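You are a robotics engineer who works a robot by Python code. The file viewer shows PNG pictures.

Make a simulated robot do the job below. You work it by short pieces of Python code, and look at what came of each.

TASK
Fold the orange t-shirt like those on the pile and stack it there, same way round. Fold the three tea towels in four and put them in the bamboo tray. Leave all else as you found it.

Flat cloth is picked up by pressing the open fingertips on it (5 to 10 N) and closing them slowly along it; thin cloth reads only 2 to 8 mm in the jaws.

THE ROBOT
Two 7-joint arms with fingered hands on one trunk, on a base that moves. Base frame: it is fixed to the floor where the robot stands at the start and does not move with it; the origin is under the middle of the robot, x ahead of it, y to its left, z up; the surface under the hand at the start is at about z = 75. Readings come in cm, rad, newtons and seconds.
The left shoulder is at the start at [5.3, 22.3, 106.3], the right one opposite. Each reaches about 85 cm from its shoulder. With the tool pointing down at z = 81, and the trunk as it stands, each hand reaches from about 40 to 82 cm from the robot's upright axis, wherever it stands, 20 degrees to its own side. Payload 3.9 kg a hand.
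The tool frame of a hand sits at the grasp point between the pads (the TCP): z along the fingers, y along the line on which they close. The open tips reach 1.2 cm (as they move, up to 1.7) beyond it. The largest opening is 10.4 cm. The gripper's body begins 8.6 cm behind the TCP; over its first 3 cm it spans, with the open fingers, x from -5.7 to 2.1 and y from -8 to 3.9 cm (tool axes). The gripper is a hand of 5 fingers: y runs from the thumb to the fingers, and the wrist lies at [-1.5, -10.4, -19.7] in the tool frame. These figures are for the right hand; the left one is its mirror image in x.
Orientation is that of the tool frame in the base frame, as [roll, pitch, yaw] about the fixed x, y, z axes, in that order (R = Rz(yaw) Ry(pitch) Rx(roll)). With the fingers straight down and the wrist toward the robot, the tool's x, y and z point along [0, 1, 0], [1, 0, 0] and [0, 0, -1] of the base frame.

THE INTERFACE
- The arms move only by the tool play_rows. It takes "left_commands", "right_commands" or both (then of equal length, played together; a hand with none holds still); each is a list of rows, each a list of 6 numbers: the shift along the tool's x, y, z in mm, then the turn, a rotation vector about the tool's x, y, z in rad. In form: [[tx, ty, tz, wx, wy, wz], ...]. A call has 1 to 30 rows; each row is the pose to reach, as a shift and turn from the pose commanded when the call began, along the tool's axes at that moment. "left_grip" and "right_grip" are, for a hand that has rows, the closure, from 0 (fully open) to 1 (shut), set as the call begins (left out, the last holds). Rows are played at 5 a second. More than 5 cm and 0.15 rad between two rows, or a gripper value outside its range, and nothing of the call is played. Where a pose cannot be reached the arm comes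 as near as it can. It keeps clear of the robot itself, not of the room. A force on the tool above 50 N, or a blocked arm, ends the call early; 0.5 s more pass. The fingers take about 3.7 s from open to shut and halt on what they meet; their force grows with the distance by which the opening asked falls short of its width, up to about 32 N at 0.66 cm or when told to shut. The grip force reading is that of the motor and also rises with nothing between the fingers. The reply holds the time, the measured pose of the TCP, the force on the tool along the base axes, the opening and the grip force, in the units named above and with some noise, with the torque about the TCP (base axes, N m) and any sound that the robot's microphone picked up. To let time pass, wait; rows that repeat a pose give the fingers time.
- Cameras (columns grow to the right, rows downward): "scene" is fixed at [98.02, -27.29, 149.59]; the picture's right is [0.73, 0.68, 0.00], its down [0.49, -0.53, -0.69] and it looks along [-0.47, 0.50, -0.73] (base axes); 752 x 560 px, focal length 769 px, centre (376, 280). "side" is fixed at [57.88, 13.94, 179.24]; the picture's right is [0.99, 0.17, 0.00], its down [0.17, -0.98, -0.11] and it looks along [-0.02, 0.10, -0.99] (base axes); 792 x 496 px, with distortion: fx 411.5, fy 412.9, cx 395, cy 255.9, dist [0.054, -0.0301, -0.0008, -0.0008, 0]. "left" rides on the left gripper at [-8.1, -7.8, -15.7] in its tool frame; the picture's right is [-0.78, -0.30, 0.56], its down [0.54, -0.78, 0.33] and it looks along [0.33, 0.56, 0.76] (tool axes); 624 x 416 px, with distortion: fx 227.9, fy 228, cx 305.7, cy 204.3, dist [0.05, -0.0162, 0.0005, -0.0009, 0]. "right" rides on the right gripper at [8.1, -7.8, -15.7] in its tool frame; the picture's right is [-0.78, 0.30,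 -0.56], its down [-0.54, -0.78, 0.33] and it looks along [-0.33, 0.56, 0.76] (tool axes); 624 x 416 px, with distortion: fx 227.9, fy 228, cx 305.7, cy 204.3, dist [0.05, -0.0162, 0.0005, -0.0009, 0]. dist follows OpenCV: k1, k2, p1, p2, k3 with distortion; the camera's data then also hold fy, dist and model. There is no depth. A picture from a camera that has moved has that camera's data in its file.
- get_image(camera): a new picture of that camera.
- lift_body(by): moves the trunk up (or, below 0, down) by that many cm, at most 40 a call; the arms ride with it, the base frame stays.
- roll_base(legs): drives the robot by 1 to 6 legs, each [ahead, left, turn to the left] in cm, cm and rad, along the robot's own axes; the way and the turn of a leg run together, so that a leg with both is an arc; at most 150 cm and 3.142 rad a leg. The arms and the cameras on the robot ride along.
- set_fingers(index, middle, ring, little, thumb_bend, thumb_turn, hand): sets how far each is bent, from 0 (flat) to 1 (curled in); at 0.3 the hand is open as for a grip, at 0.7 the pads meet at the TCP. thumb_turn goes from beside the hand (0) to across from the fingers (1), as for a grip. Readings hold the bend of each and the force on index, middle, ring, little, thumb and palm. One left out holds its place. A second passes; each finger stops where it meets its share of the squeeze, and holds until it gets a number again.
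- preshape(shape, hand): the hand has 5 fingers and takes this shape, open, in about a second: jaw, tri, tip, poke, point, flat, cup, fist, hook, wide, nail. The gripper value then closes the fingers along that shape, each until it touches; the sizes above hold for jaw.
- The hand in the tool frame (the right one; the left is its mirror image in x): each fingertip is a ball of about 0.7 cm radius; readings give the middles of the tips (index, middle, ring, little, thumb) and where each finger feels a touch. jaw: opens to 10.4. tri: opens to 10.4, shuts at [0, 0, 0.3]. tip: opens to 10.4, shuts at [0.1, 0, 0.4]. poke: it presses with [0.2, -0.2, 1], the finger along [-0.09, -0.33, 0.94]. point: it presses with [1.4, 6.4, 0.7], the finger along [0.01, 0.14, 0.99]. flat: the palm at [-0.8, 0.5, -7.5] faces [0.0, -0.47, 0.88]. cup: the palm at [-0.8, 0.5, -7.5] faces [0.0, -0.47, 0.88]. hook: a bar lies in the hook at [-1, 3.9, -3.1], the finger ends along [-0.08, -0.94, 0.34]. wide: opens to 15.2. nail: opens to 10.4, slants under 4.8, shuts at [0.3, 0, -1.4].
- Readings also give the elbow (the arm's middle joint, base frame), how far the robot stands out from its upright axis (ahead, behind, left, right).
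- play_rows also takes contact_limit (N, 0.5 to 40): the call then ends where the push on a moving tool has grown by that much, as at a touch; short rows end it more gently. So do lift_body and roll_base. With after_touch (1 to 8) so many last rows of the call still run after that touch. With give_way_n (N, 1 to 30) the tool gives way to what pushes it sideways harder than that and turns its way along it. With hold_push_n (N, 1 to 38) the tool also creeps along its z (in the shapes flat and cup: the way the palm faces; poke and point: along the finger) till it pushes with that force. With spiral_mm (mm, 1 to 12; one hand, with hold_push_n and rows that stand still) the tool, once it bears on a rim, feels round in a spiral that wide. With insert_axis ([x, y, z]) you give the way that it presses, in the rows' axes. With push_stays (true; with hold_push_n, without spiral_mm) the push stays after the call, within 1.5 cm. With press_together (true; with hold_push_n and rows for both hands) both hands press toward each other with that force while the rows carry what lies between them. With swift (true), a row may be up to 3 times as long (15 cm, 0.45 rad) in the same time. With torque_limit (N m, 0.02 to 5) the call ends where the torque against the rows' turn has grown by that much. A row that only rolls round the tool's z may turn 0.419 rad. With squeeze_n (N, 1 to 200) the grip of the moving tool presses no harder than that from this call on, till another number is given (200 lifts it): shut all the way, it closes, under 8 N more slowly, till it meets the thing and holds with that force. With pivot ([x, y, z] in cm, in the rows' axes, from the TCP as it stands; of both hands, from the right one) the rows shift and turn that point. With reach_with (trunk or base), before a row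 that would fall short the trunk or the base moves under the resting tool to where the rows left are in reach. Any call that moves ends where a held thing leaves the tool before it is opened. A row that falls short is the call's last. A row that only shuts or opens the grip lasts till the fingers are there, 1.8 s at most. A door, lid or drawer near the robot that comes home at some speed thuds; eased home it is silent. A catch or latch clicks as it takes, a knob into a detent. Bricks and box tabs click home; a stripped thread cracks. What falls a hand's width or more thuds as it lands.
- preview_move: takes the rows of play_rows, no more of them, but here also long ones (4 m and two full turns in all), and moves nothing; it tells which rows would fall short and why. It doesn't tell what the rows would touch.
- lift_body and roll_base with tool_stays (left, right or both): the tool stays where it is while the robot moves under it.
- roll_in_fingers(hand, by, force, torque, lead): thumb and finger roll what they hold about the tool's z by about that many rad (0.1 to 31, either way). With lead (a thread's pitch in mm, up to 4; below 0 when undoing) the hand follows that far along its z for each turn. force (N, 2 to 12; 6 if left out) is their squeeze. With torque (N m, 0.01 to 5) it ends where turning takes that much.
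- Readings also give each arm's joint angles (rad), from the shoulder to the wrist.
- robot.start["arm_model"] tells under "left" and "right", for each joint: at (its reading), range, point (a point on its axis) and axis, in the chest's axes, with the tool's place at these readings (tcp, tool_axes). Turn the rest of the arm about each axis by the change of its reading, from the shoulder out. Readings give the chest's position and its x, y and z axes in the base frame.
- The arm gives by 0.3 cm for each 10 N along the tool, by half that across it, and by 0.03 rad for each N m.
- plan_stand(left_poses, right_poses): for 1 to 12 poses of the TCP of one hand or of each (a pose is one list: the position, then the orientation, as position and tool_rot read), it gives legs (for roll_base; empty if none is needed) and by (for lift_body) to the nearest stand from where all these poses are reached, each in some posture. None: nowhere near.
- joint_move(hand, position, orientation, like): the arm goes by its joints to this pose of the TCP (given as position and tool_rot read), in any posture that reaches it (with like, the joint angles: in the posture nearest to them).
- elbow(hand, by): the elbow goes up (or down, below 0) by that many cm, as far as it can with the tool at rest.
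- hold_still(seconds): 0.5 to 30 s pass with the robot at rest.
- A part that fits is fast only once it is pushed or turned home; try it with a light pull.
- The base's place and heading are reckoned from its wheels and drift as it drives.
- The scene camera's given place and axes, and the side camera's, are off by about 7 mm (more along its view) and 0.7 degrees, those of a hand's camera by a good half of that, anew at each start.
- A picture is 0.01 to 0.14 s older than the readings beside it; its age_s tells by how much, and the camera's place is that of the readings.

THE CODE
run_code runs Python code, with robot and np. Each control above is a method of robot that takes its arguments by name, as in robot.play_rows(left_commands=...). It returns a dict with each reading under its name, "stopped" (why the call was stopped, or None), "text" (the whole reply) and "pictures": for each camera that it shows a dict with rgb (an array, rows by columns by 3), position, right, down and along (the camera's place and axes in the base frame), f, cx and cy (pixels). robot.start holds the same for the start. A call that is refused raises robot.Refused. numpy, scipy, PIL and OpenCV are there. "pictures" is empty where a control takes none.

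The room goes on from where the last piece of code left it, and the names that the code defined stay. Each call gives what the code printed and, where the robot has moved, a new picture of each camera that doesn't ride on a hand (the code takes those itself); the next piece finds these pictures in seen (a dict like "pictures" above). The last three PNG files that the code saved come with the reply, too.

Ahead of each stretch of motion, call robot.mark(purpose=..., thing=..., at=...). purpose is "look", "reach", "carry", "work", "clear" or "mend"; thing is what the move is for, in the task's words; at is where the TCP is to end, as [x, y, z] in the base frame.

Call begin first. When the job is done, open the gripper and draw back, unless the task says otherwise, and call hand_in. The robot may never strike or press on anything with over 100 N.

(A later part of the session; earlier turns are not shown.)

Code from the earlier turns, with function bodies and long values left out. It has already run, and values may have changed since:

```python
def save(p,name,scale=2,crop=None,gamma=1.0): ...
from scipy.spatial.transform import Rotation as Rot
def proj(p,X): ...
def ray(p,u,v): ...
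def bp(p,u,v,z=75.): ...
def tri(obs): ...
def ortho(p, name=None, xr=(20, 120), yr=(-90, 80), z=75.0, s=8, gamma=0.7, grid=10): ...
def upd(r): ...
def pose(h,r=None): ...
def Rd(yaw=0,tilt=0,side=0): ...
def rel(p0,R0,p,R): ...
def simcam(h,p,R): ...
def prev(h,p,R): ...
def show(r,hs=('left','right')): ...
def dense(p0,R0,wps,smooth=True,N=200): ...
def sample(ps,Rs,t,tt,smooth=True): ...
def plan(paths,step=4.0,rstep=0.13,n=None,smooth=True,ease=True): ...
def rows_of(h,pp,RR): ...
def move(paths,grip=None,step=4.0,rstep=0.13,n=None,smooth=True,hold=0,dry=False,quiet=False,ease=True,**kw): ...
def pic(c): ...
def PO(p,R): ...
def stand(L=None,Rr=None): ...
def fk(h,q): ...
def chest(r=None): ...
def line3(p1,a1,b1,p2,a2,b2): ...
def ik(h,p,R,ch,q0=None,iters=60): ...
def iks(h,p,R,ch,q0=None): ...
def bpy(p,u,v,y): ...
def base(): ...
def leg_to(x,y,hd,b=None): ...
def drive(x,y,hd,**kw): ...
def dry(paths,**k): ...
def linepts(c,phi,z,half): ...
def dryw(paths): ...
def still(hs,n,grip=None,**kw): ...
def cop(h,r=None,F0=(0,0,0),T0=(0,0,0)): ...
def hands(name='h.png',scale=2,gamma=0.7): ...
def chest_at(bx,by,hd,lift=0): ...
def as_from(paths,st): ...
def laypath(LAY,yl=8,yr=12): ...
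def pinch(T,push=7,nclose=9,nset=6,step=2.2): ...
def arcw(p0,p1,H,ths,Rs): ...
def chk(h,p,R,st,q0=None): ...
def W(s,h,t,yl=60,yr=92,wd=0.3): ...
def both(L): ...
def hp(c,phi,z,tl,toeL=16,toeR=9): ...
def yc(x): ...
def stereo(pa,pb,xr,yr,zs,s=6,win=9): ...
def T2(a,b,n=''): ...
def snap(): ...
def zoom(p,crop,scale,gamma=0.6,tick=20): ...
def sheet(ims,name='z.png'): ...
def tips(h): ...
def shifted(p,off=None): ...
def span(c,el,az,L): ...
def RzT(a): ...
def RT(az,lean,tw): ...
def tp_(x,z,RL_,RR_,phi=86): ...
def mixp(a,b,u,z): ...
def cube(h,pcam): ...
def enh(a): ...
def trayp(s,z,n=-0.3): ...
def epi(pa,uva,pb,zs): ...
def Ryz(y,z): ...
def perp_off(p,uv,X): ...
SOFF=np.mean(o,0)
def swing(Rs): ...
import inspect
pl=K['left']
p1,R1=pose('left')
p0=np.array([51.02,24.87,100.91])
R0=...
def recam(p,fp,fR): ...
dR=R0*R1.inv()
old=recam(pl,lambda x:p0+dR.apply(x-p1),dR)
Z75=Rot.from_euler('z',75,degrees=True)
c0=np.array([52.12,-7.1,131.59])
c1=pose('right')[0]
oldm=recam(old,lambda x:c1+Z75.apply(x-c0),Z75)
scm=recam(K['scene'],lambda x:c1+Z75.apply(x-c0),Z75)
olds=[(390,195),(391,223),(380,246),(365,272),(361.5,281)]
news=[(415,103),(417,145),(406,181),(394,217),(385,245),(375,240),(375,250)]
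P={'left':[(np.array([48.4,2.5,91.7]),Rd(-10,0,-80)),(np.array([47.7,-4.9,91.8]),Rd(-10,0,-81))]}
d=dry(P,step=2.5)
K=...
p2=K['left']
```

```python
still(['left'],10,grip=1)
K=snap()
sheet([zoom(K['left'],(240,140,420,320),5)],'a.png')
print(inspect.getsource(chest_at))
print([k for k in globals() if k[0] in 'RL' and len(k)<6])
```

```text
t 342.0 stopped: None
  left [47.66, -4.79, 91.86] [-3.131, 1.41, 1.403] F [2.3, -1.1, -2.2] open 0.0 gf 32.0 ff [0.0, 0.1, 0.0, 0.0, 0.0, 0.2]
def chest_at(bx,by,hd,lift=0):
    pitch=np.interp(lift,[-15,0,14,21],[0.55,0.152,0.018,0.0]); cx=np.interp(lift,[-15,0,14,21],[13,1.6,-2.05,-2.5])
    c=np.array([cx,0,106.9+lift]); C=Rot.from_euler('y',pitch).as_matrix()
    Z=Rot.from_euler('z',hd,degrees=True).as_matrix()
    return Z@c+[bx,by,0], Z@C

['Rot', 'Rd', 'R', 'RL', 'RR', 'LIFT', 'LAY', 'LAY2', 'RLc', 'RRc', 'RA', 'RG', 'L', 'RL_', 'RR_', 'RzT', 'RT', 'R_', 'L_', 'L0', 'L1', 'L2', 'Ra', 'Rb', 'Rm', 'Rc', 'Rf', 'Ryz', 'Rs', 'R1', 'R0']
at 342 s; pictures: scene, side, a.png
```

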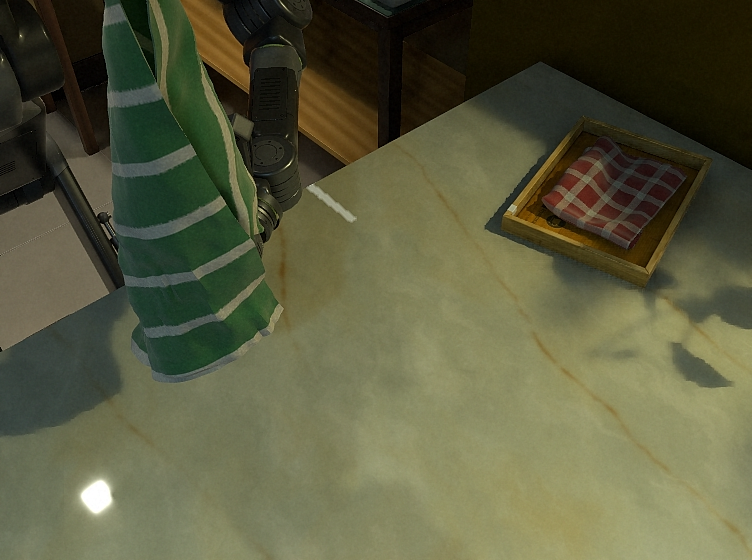

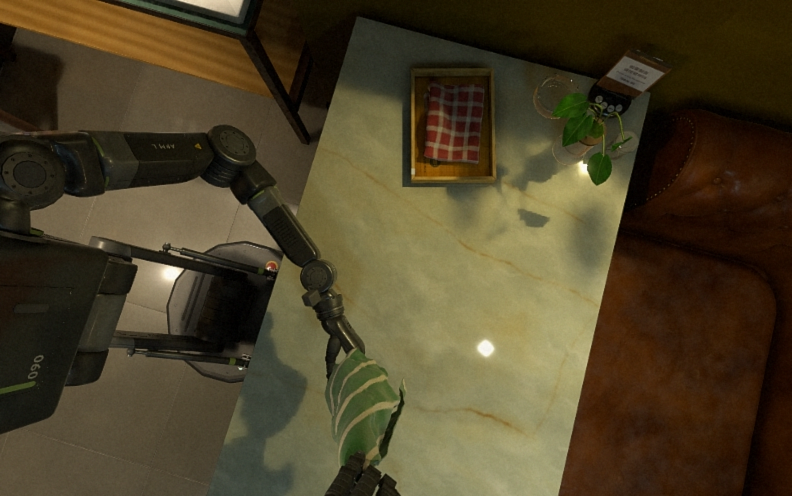

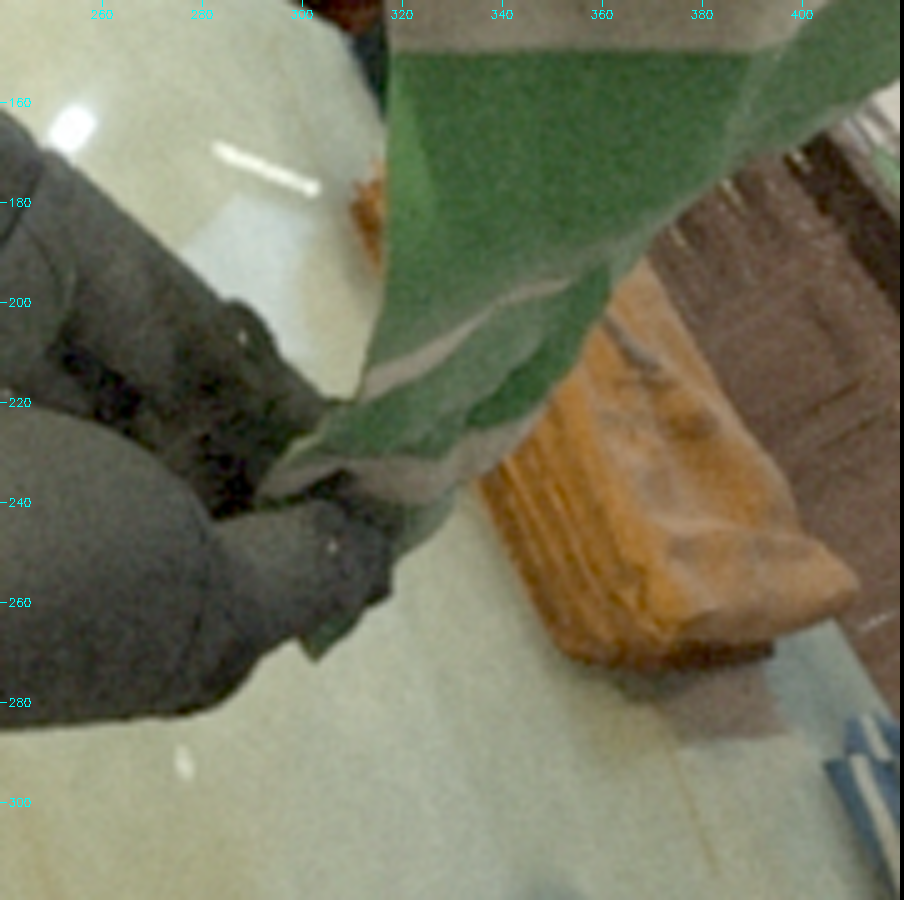

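```python
W=[]
for c,el,az,L_,RL_,RR_ in [((50.5,-3,112.5),-58,105,41.0,Rd(-10,0,-62),Rd(77,20,-6)),((47,-1.5,113),-30,86,41.0,Rd(-11,0,-38),Rd(70,17,-3)),((44,0,113),0,78,41.3,Rd(-12,0,-12),Rd(62,15,0))]:
    l,r_=span(c,el,az,L_); W.append(((l,RL_),(r_,RR_)))
d=dry(both(W),step=3.2); print(d)
# later lay, as from a trunk 10 lower
LY=[]
for c,z in [((46,0),100.5),((52,-1),94),((60,-2.5),86),((66,-3.5),79.3)]:
    l,r_=span((*c,z),0,78,41.3); LY.append(((l,Rd(-12,10,-10)),(r_,Rd(55,15,0))))
for (l,RL_),(r_,RR_) in LY: print(chk('left',l,RL_,(0,0,-5.3,7)),chk('right',r_,RR_,(0,0,-5.3,7)))
if 'every' in d:
    robot.mark(purpose='work',thing='green tea towel, spread it',at=list(W[-1][0][0].round(1)))
    move(both(W),step=3.2,hold=2)
    K=snap()
    sheet([zoom(K['scene'],(0,0,420,400),2.2),zoom(K['side'],(220,200,480,496),3)],'a.png')
```

```text
[14] every row is in reach
l e0.0 m0.35(j4) el[ 22.  47. 100.] r e0.0 m0.41(j4) el[ 15. -49. 100.]
l e0.0 m0.57(j4) el[23. 44. 97.] r e0.0 m0.65(j4) el[ 16. -48.  98.]
l e0.0 m0.95(j6) el[26. 39. 95.] r e0.0 m0.91(j6) el[ 20. -44.  96.]
l e0.0 m0.89(j2) el[29. 34. 95.] r e0.0 m0.87(j2) el[ 24. -39.  96.]
t 345.5 stopped: None
  left [48.36, 20.3, 112.86] [3.136, 0.215, 1.362] F [1.1, -0.6, -0.4] open 0.0 gf 31.7 ff [0.1, 0.0, 0.0, 0.0, 0.0, 0.0]
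  right [39.67, -20.1, 112.96] [2.876, 0.0, 2.655] F [-0.1, -0.2, -0.4] open 0.0 gf 31.9 ff [0.0, 0.1, 0.0, 0.1, 0.1, 0.1]
at 346 s; pictures: scene, side, a.png
```

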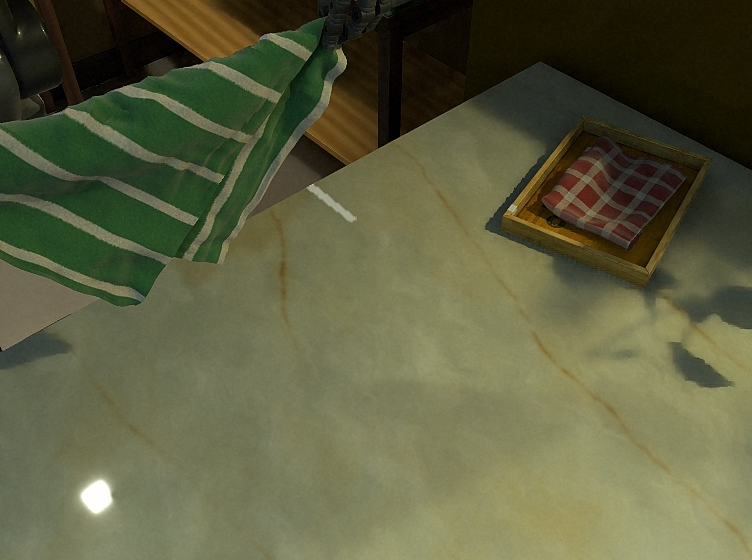

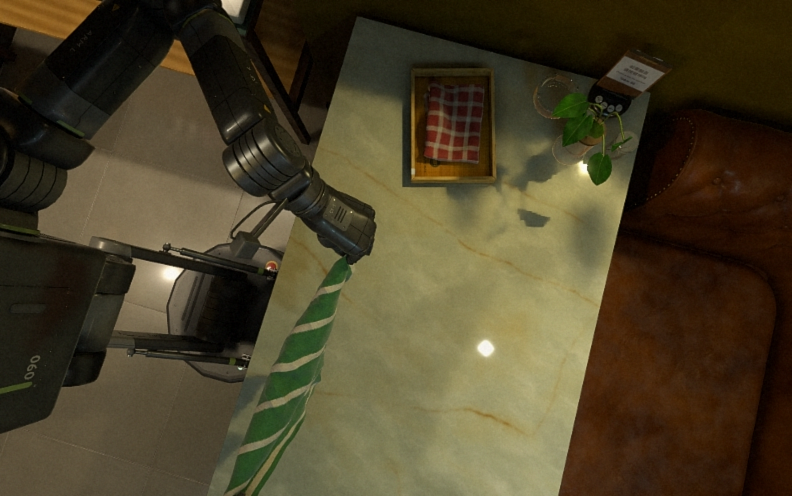

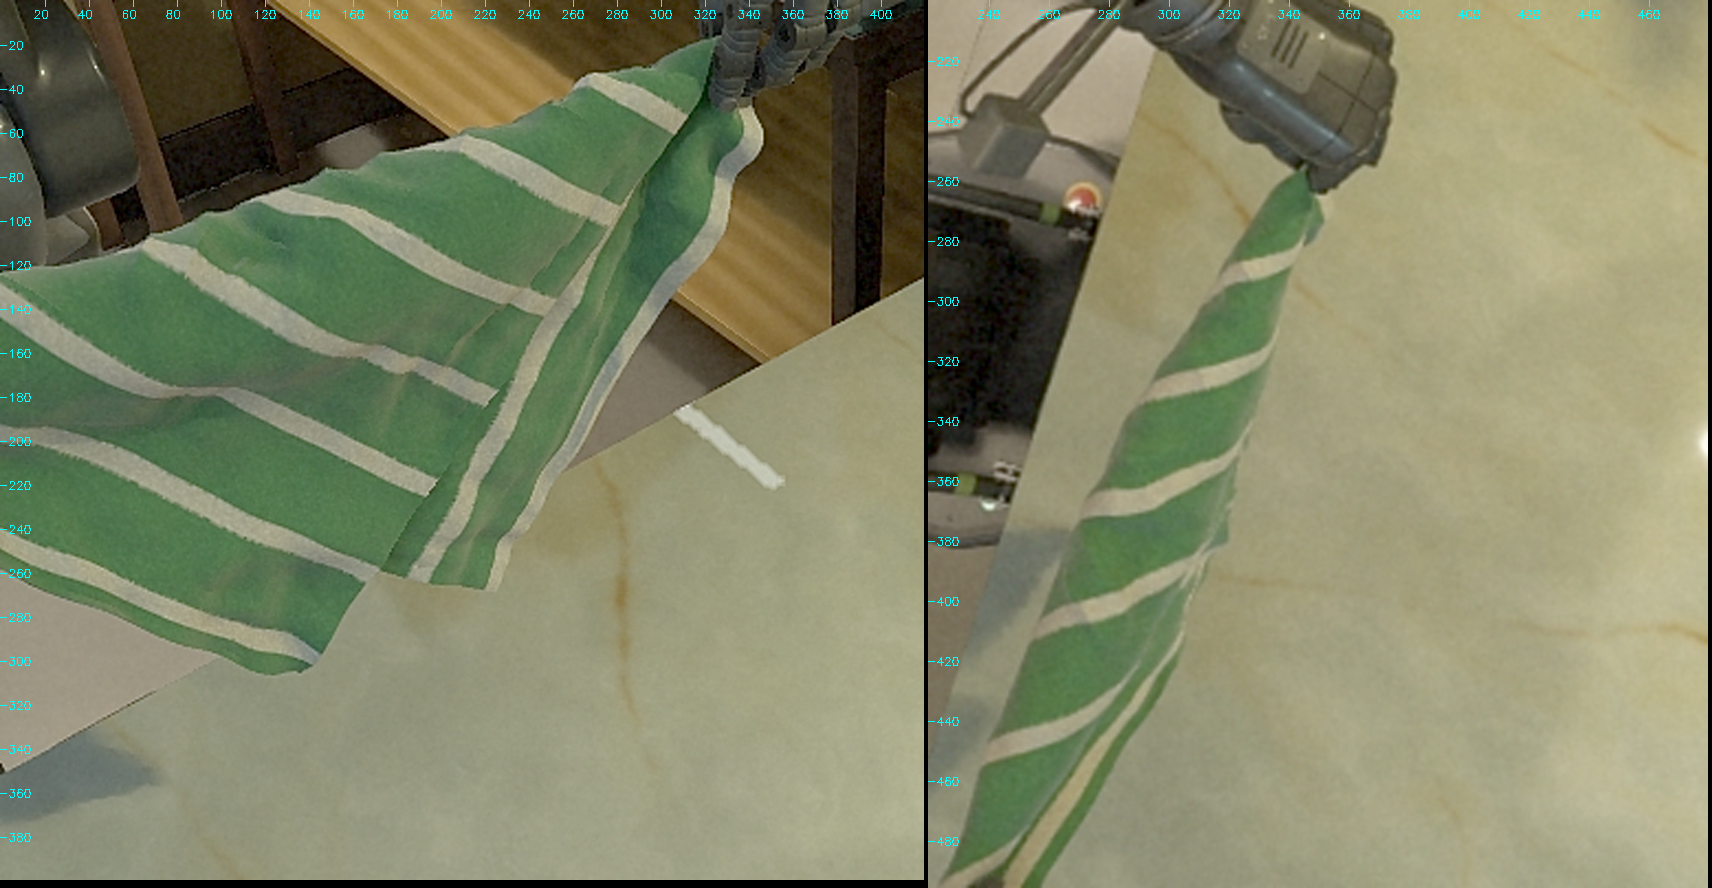

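```python
sc=shifted(K['scene'],SOFF)
T2((sc,225,267),(K['side'],319,381),'B')
sheet([zoom(K['left'],(250,100,624,416),2.4),zoom(K['right'],(0,100,374,416),2.4)],'a.png')
```

```text
B [48.8 -1.2 97.4] [array([-38.6,  -6.1]), array([ 16.5, -11.7])]
at 346 s; pictures: a.png
```

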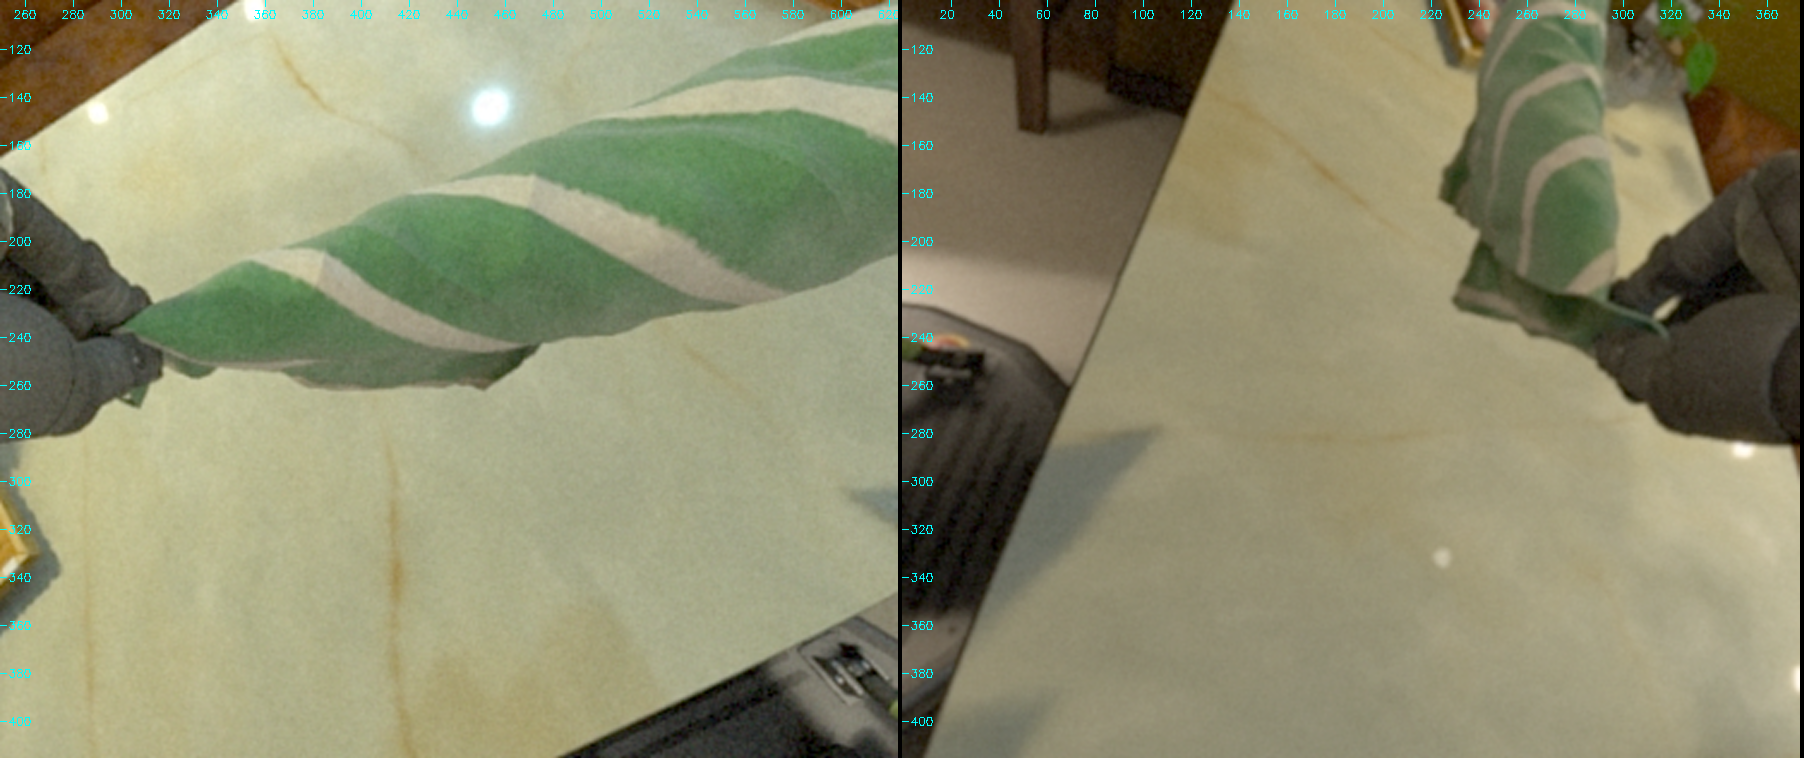

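```python
Bh=T2((sc,225,267),(K['left'],451,262),'B')
T2((sc,128,306),(K['right'],229,224),'D')
hang=113-Bh[2]; print('hang',hang)
if 19<hang<26:
    robot.mark(purpose='work',thing='green tea towel, lay it out',at=[70,16.5,78.8])
    r=upd(robot.lift_body(by=-10)); show(r)
    z0=75+hang
    LY=[]
    for c,z,tl in [((46.5,-0.4),z0+0.3,2),((53,-1.6),z0-5.5,5),((60.5,-3),z0-13.5,8),((66,-4),78.8,10)]:
        l,r_=span((*c,z),0,78,41.3); LY.append(((l,Rd(-12,tl,-10)),(r_,Rd(55,15,0))))
    d=dry(both(LY),step=2.8); print(d)
    if 'every' in d and not r['stopped']:
        move(both(LY),step=2.8)
    K=snap()
    sheet([zoom(K['scene'],(0,150,560,560),1.8),zoom(K['side'],(260,200,520,496),3)],'a.png')
```

```text
B [44.   6.1 87.7] [array([1.8, 0. ]), array([1.6, 0. ])]
D [43.7 -5.9 91.1] [array([ 0.8, -1.4]), array([0. , 0.9])]
hang 25.262932887386
t 348.0 stopped: None
  left [48.3, 20.31, 102.9] [3.142, 0.215, 1.363] F [0.9, -0.7, -0.7] open 0.0 gf 32.0 ff [0.1, 0.0, 0.1, 0.0, 0.1, 0.0]
  right [39.65, -20.15, 103.01] [2.875, 0.0, 2.656] F [0.1, -0.1, -0.5] open 0.0 gf 32.3 ff [0.0, 0.1, 0.1, 0.0, 0.0, 0.0]
[15] every row is in reach
t 351.9 stopped: None
  left [70.26, 16.12, 78.74] [2.968, 0.172, 1.33] F [1.1, -0.1, -0.1] open 0.0 gf 32.4 ff [0.1, 0.0, 0.1, 0.0, 0.0, 0.0]
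  right [61.74, -24.24, 78.71] [2.882, 0.003, 2.53] F [0.0, -0.2, -0.1] open 0.0 gf 31.6 ff [0.0, 0.0, 0.1, 0.0, 0.1, 0.0]
at 352 s; pictures: scene, side, a.png
```

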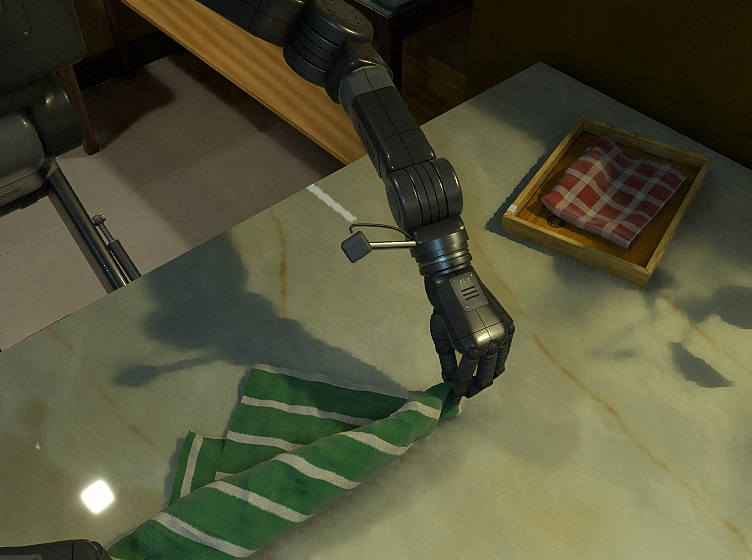

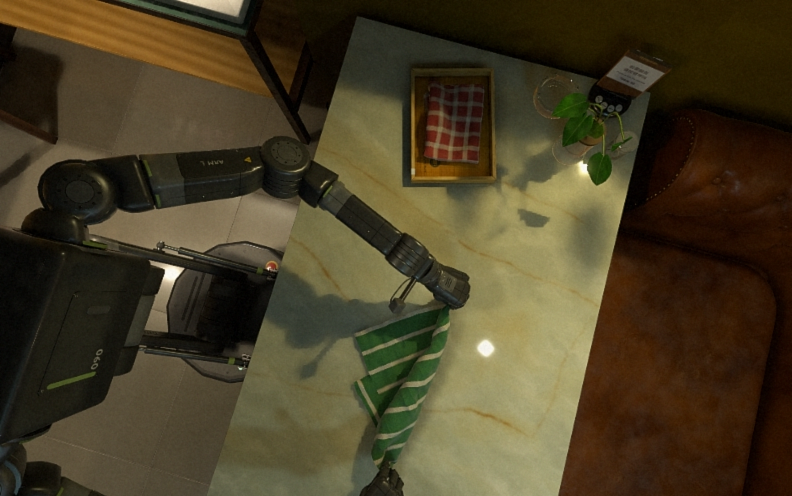

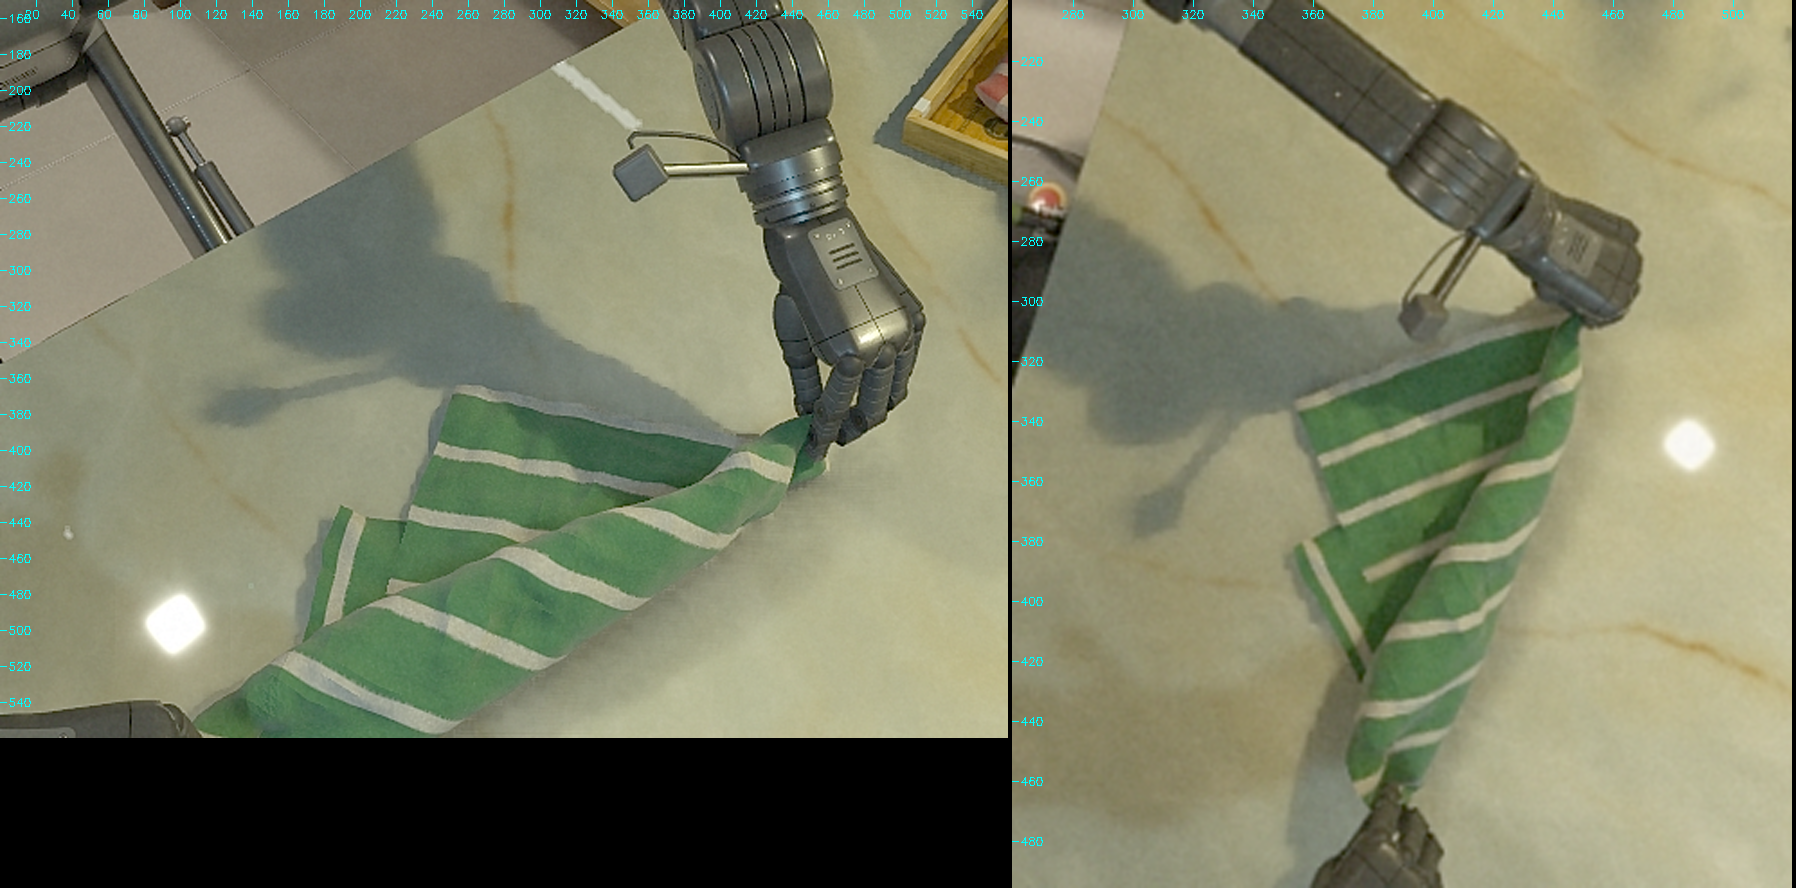

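```python
sd=shifted(K['side'],np.array([-0.3,0.2,0])); sc=shifted(K['scene'],SOFF)
sheet([ortho(sd,None,(42,76),(-14,22),75.3,24,grid=2),ortho(sc,None,(42,76),(-14,22),75.3,24,grid=2)],'a.png')
print(bp(sd,354,333,75.3),bp(sc,252,363,75.3))
try: print(cube('left',K['left']))
except Exception as e: print(e)
sheet([zoom(K['left'],(250,150,624,416),4)],'b.png')
```

```text
[48.92691829  4.30370108 75.3       ] [48.10272161  4.35561565 75.3       ]
[57.85575 13.1368  95.1545 ]
at 352 s; pictures: a.png, b.png
```

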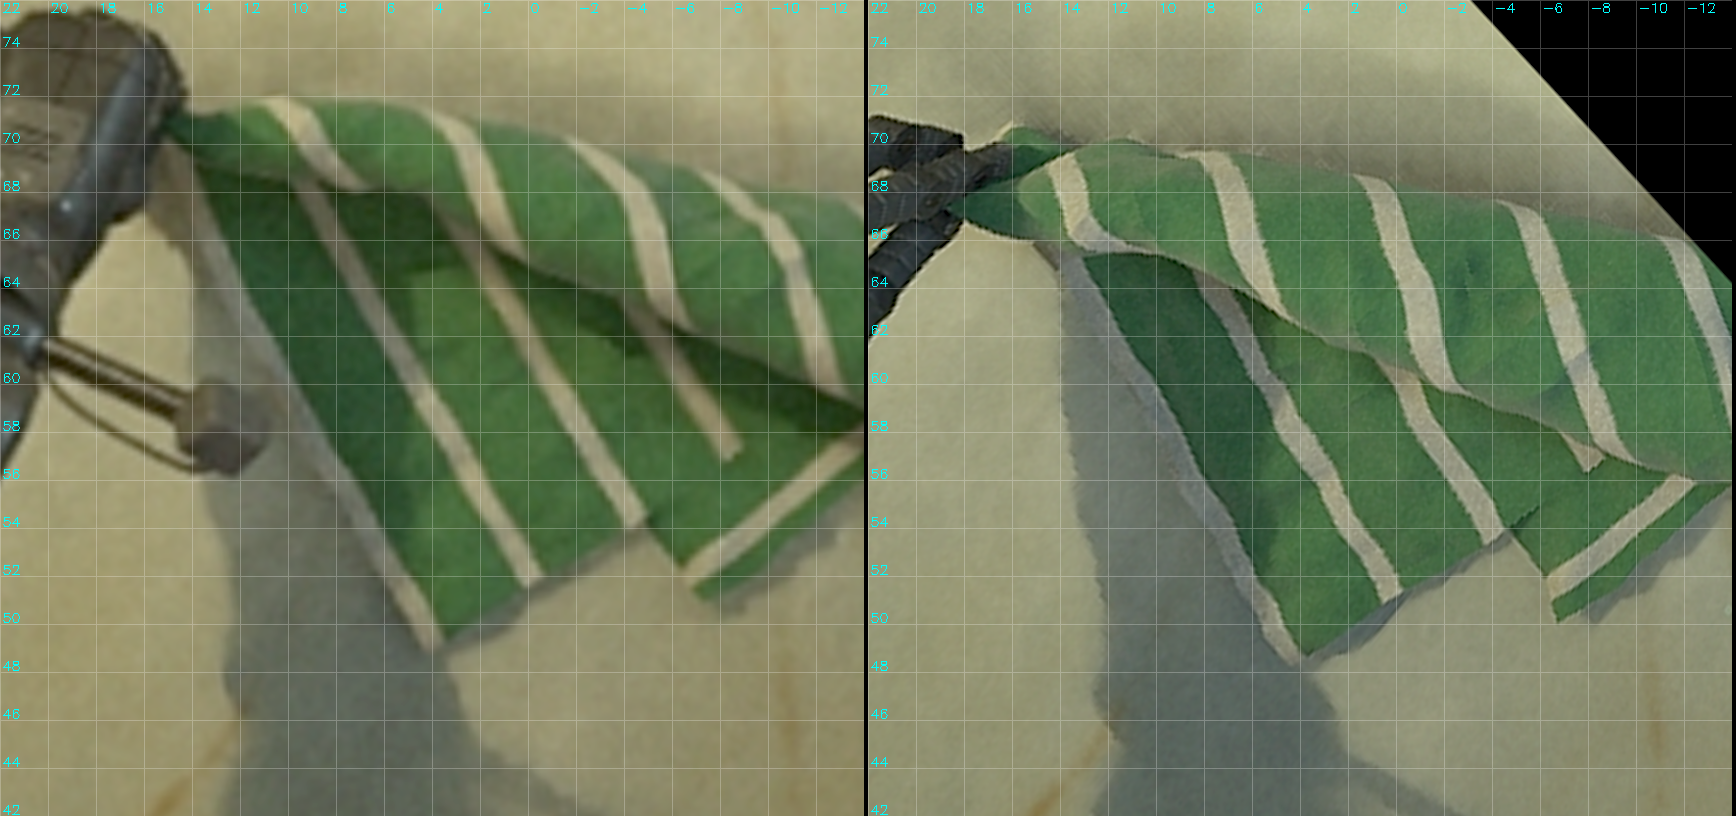

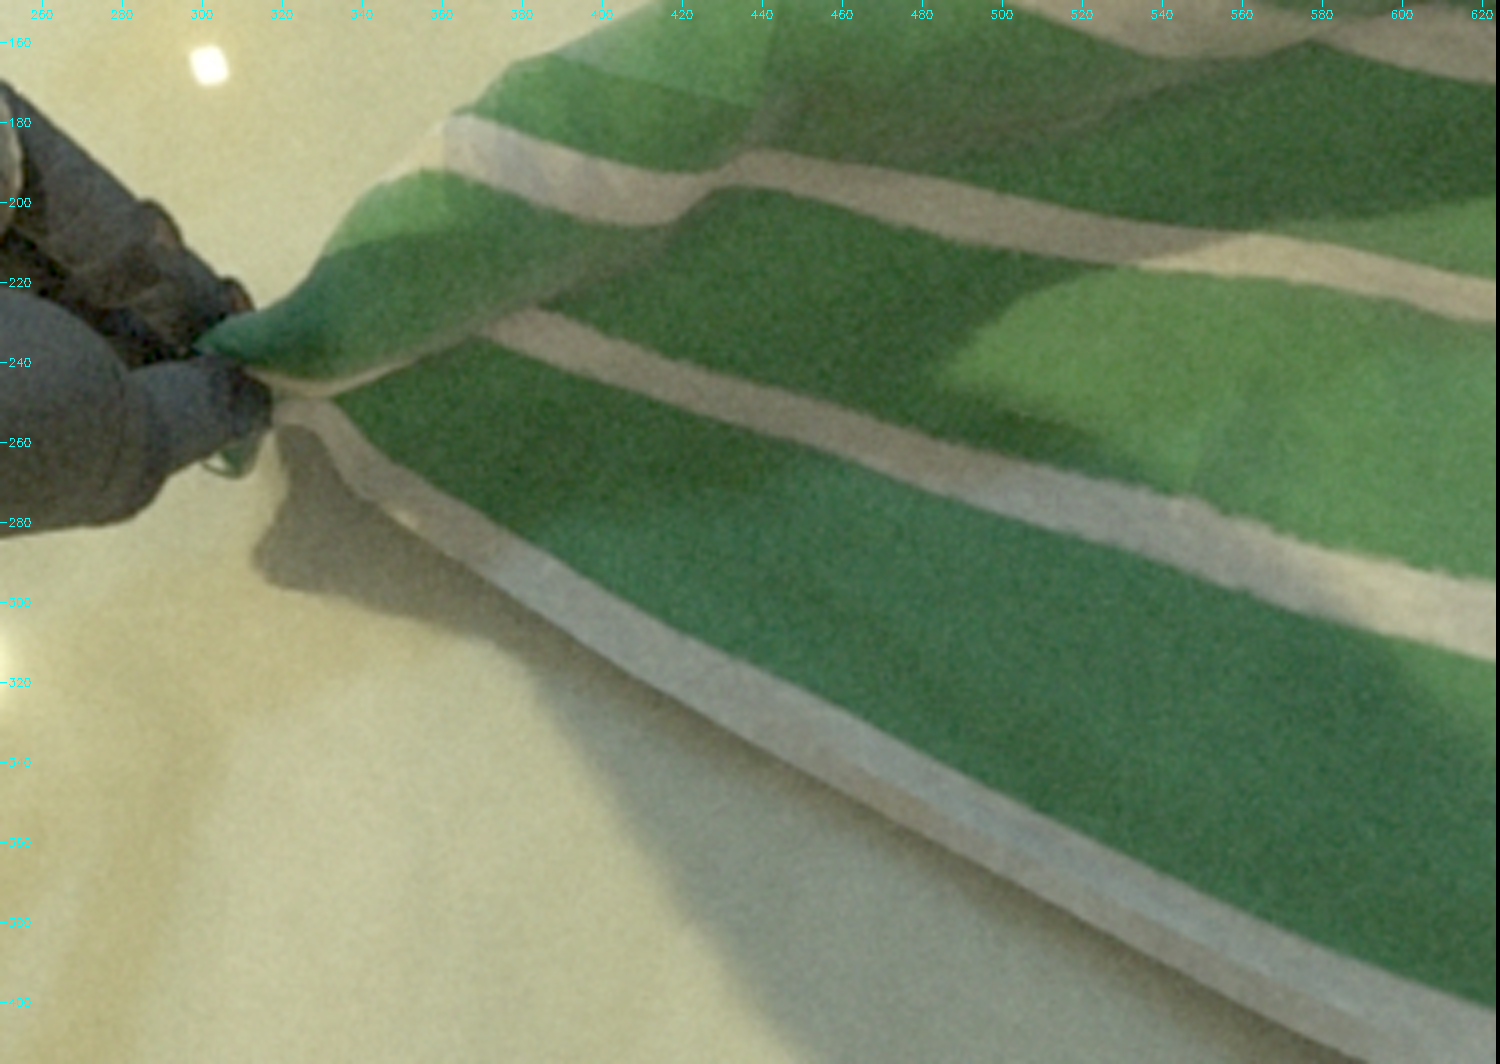

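```python
es=np.array([np.cos(np.radians(29)),np.sin(np.radians(29))]); el_=np.array([es[1],-es[0]])
pB=np.array([48.7,4.2])+3.6*es+2.0*el_
RB=Rd(29,-1,0)
P={'left':[(np.array([70,17.5,82.]),Rd(-9,9,-9)),(np.array([62,12.5,86.]),Rd(10,4,-4)),(np.r_[pB+[0.5,0.4],80.5],RB)]}
d=dry(P); print(d, pB)
if 'every' in d:
    robot.mark(purpose='clear',thing='green tea towel',at=[70,17.5,82])
    still(['left'],6,grip=0.61)
    robot.mark(purpose='reach',thing='green tea towel, corner of the long edge',at=[*pB.round(1),76.3])
    move(P)
    K=snap()
    im=K['left']['rgb'].copy()
    sheet([ortho(K['left'],None,(42,64),(-8,14),75.2,36,grid=2),zoom(K['left'],(200,150,460,380),3.4)],'a.png')
    print(tips('left'))
```

```text
[9] every row is in reach [52.81825019  4.19607522]
t 354.2 stopped: None
  left [70.37, 16.13, 78.71] [2.966, 0.17, 1.33] F [1.1, -0.3, 0.0] open 4.1 gf 0.0 ff [0.1, 0.0, 0.0, 0.0, 0.1, 0.0]
t 356.6 stopped: None
  left [53.26, 4.59, 80.55] [-3.124, -0.002, 2.077] F [0.9, -0.6, 0.4] open 4.08 gf 0.1 ff [0.0, 0.0, 0.0, 0.0, 0.0, 0.1]
[[55.89939427  5.40255584 80.09125073]
 [55.12163445  6.94946543 80.08348088]
 [54.47073579  8.34827338 80.59472176]
 [53.9165474   9.71922083 81.7346684 ]
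 [50.73962334  3.20488222 80.24056464]]
at 357 s; pictures: scene, side, a.png
```

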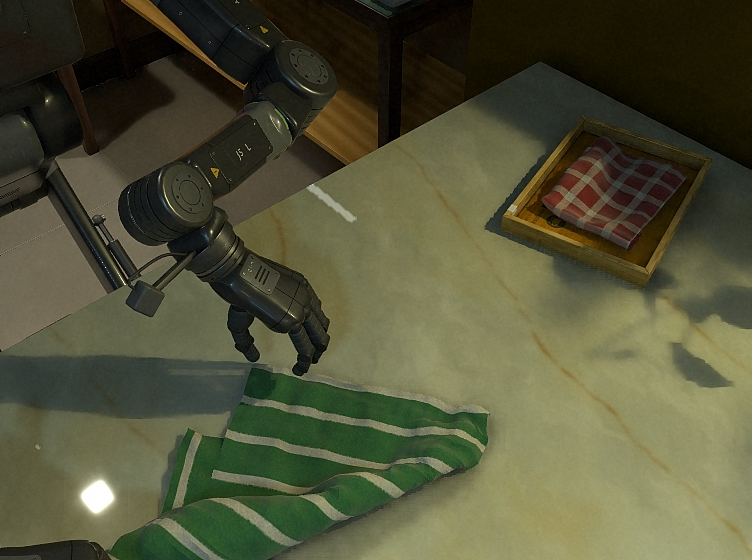

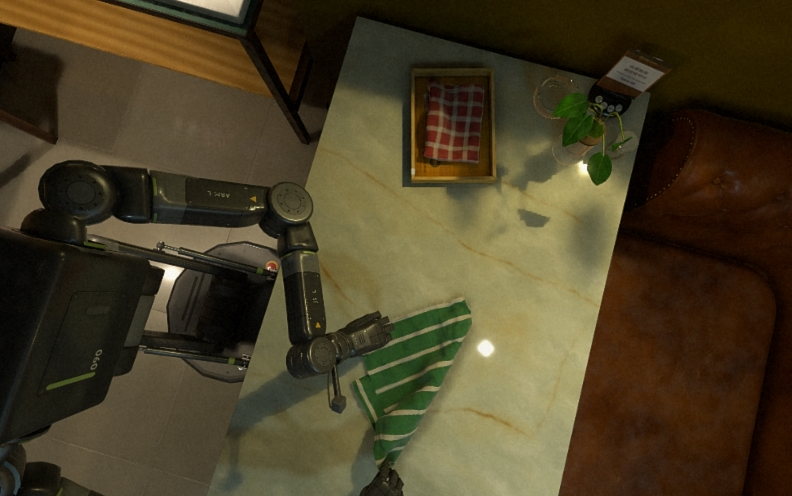

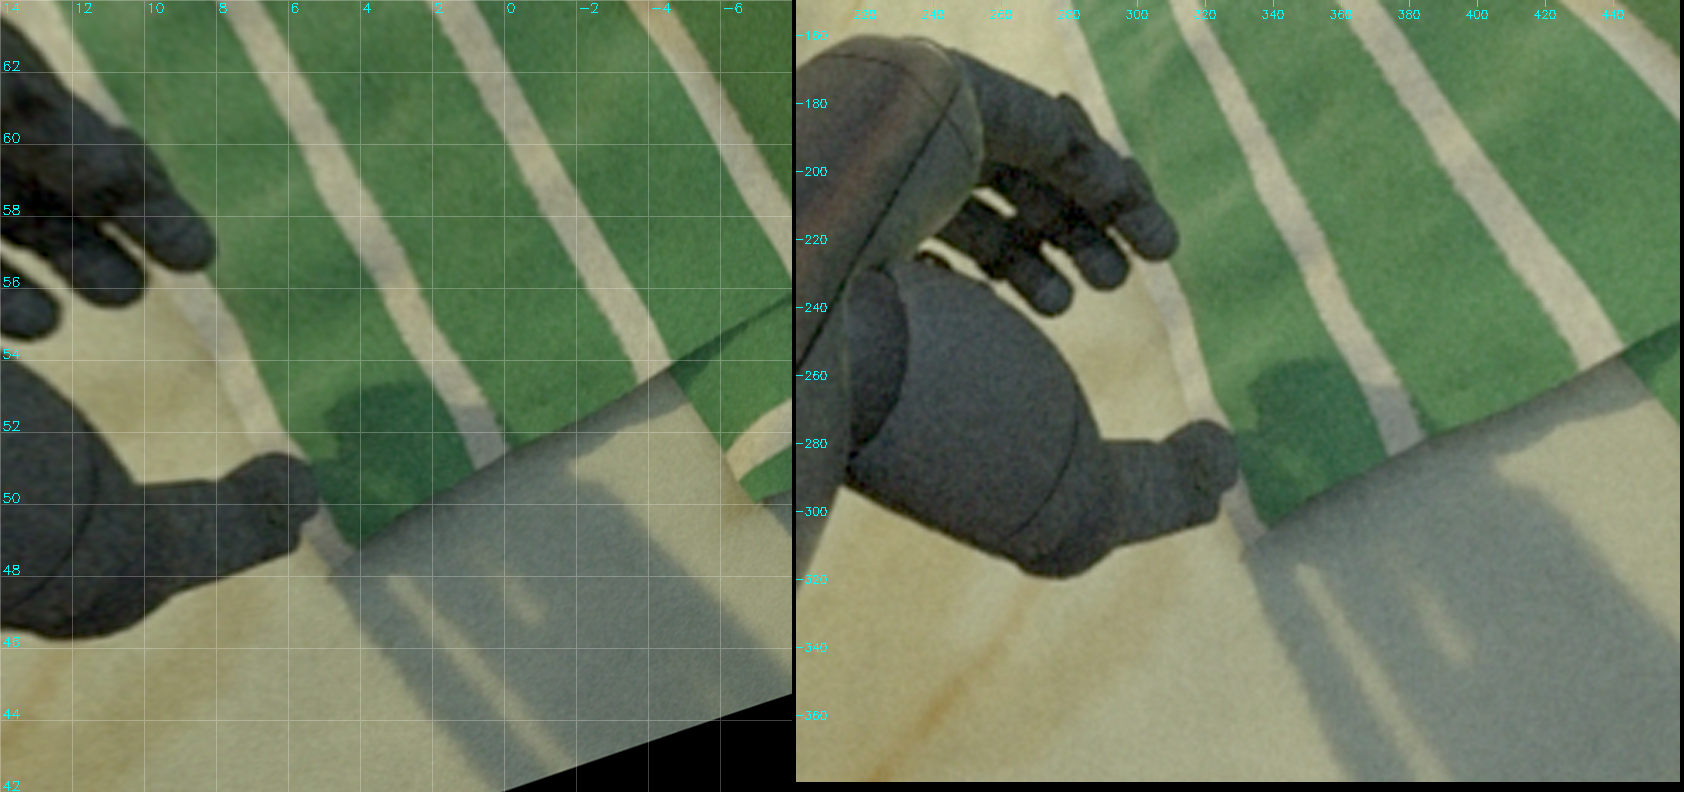

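```python
r=pinch({'left':(np.array([52.6,4.45,77.3]),RB)},push=7.5,nclose=10,nset=6)
K=snap()
sheet([zoom(K['left'],(220,150,440,340),4),zoom(K['scene'],(180,280,400,470),4)],'a.png')
```

```text
t 358.9 stopped: None
  left [52.68, 4.37, 76.3] [-3.133, 0.009, 2.075] F [0.7, 0.5, 7.5] open 4.12 gf 0.0 ff [0.0, 0.1, 0.0, 0.1, 0.0, 0.0]
  cop left [ 1.3  1.6 -0. ]
t 363.2 stopped: None
  left [52.64, 4.3, 76.33] [-3.128, 0.01, 2.074] F [-0.7, -0.5, 7.5] open 0.0 gf 31.7 ff [0.1, 0.1, 0.0, 0.0, 0.1, 0.1]
at 363 s; pictures: scene, side, a.png
```

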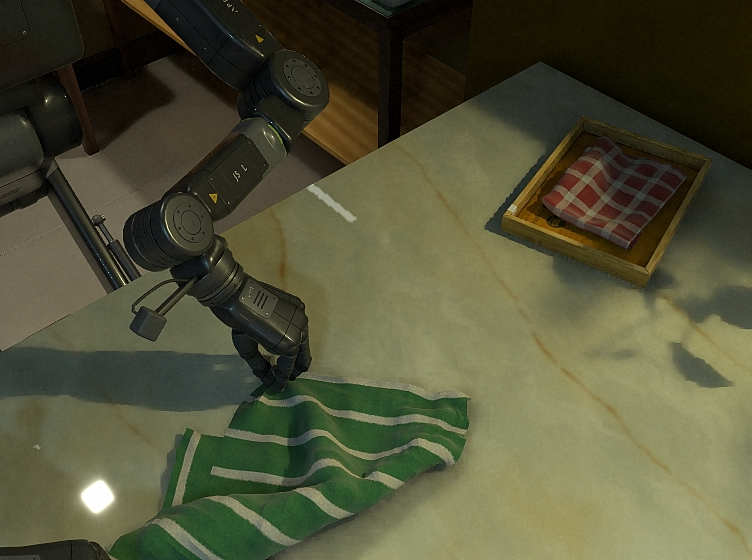

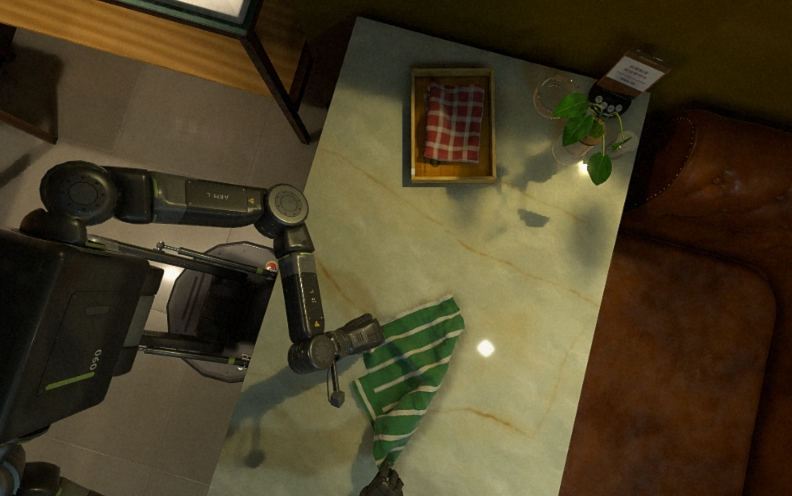

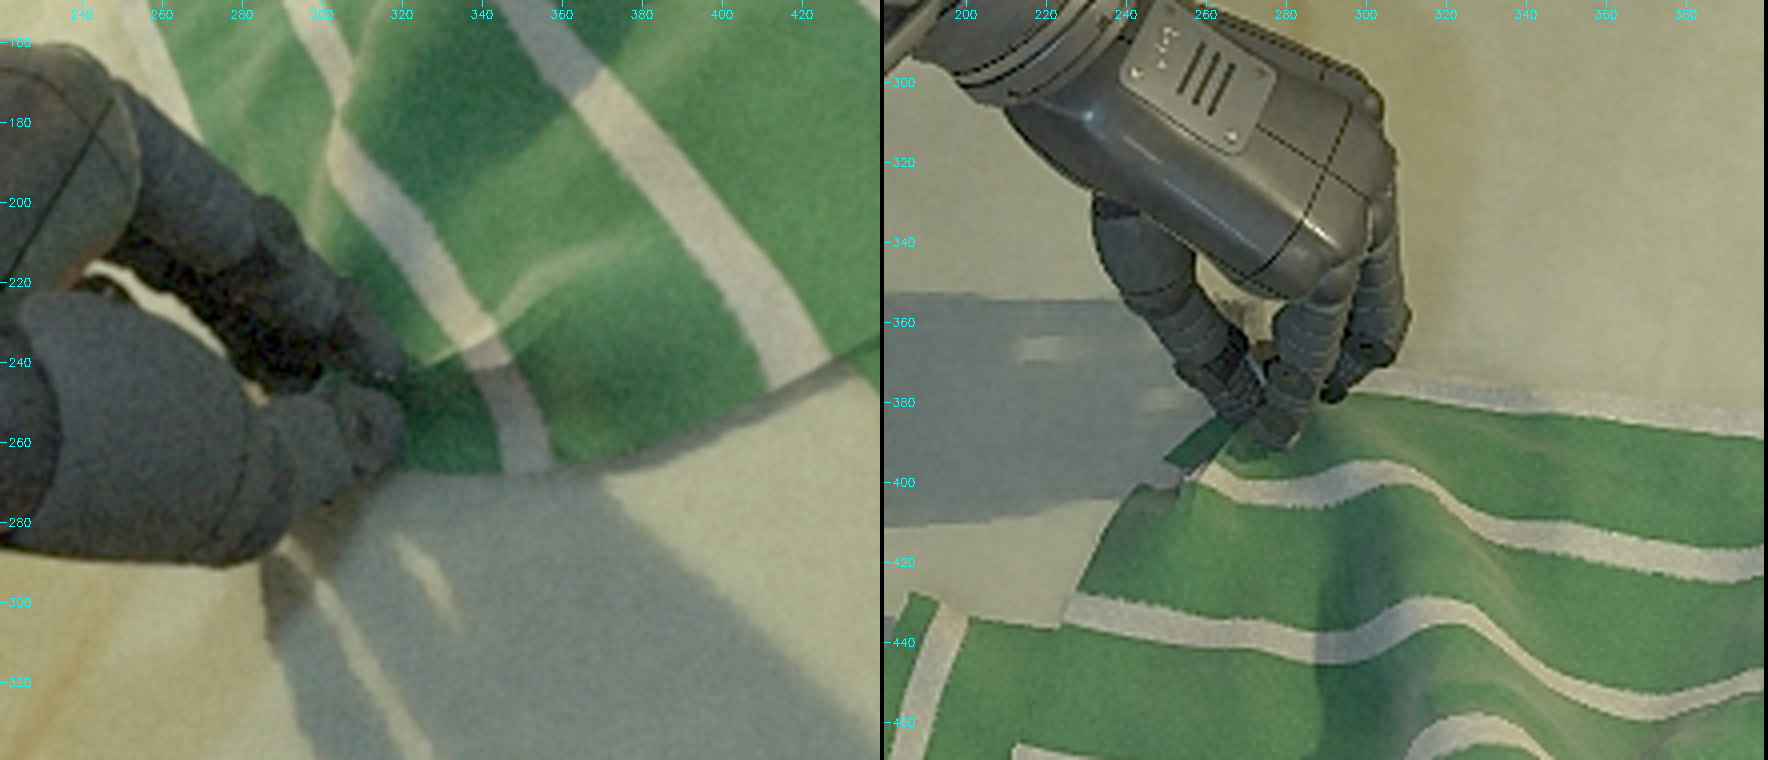

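```python
W=[((np.array([54,6.5,84.]),Rd(24,0,0)),(np.array([61.7,-23.8,85.]),Rd(44,12,0))),
   ((np.array([59,12.5,96.]),Rd(9,2,0)),(np.array([61.5,-21.3,97.]),Rd(16,6,0))),
   ((np.array([64.2,16.3,105.]),Rd(-4,4,0)),(np.array([61.8,-19.2,106.5]),Rd(-4,4,0)))]
d=dry(both(W),step=3.2); print(d)
if 'every' in d:
    robot.mark(purpose='work',thing='green tea towel, hang it flat by its long edge',at=[64.2,16.3,105])
    move(both(W),step=3.2,hold=2)
    K=snap()
    sheet([zoom(K['scene'],(0,100,560,560),1.8),zoom(K['side'],(300,200,560,496),3)],'a.png')
    sheet([zoom(K['left'],(250,100,624,416),2.4),zoom(K['right'],(0,100,374,416),2.4)],'b.png')
```

```text
[12] every row is in reach
t 366.2 stopped: None
  left [64.31, 16.4, 104.57] [3.079, -0.002, 1.506] F [0.9, -0.4, 0.2] open 0.0 gf 31.6 ff [0.0, 0.0, 0.0, 0.1, 0.1, 0.0]
  right [61.92, -19.25, 106.55] [3.077, -0.003, 1.499] F [-0.1, -0.4, -0.5] open 0.0 gf 32.1 ff [0.0, 0.0, 0.1, 0.1, 0.0, 0.0]
at 367 s; pictures: scene, side, a.png, b.png
```

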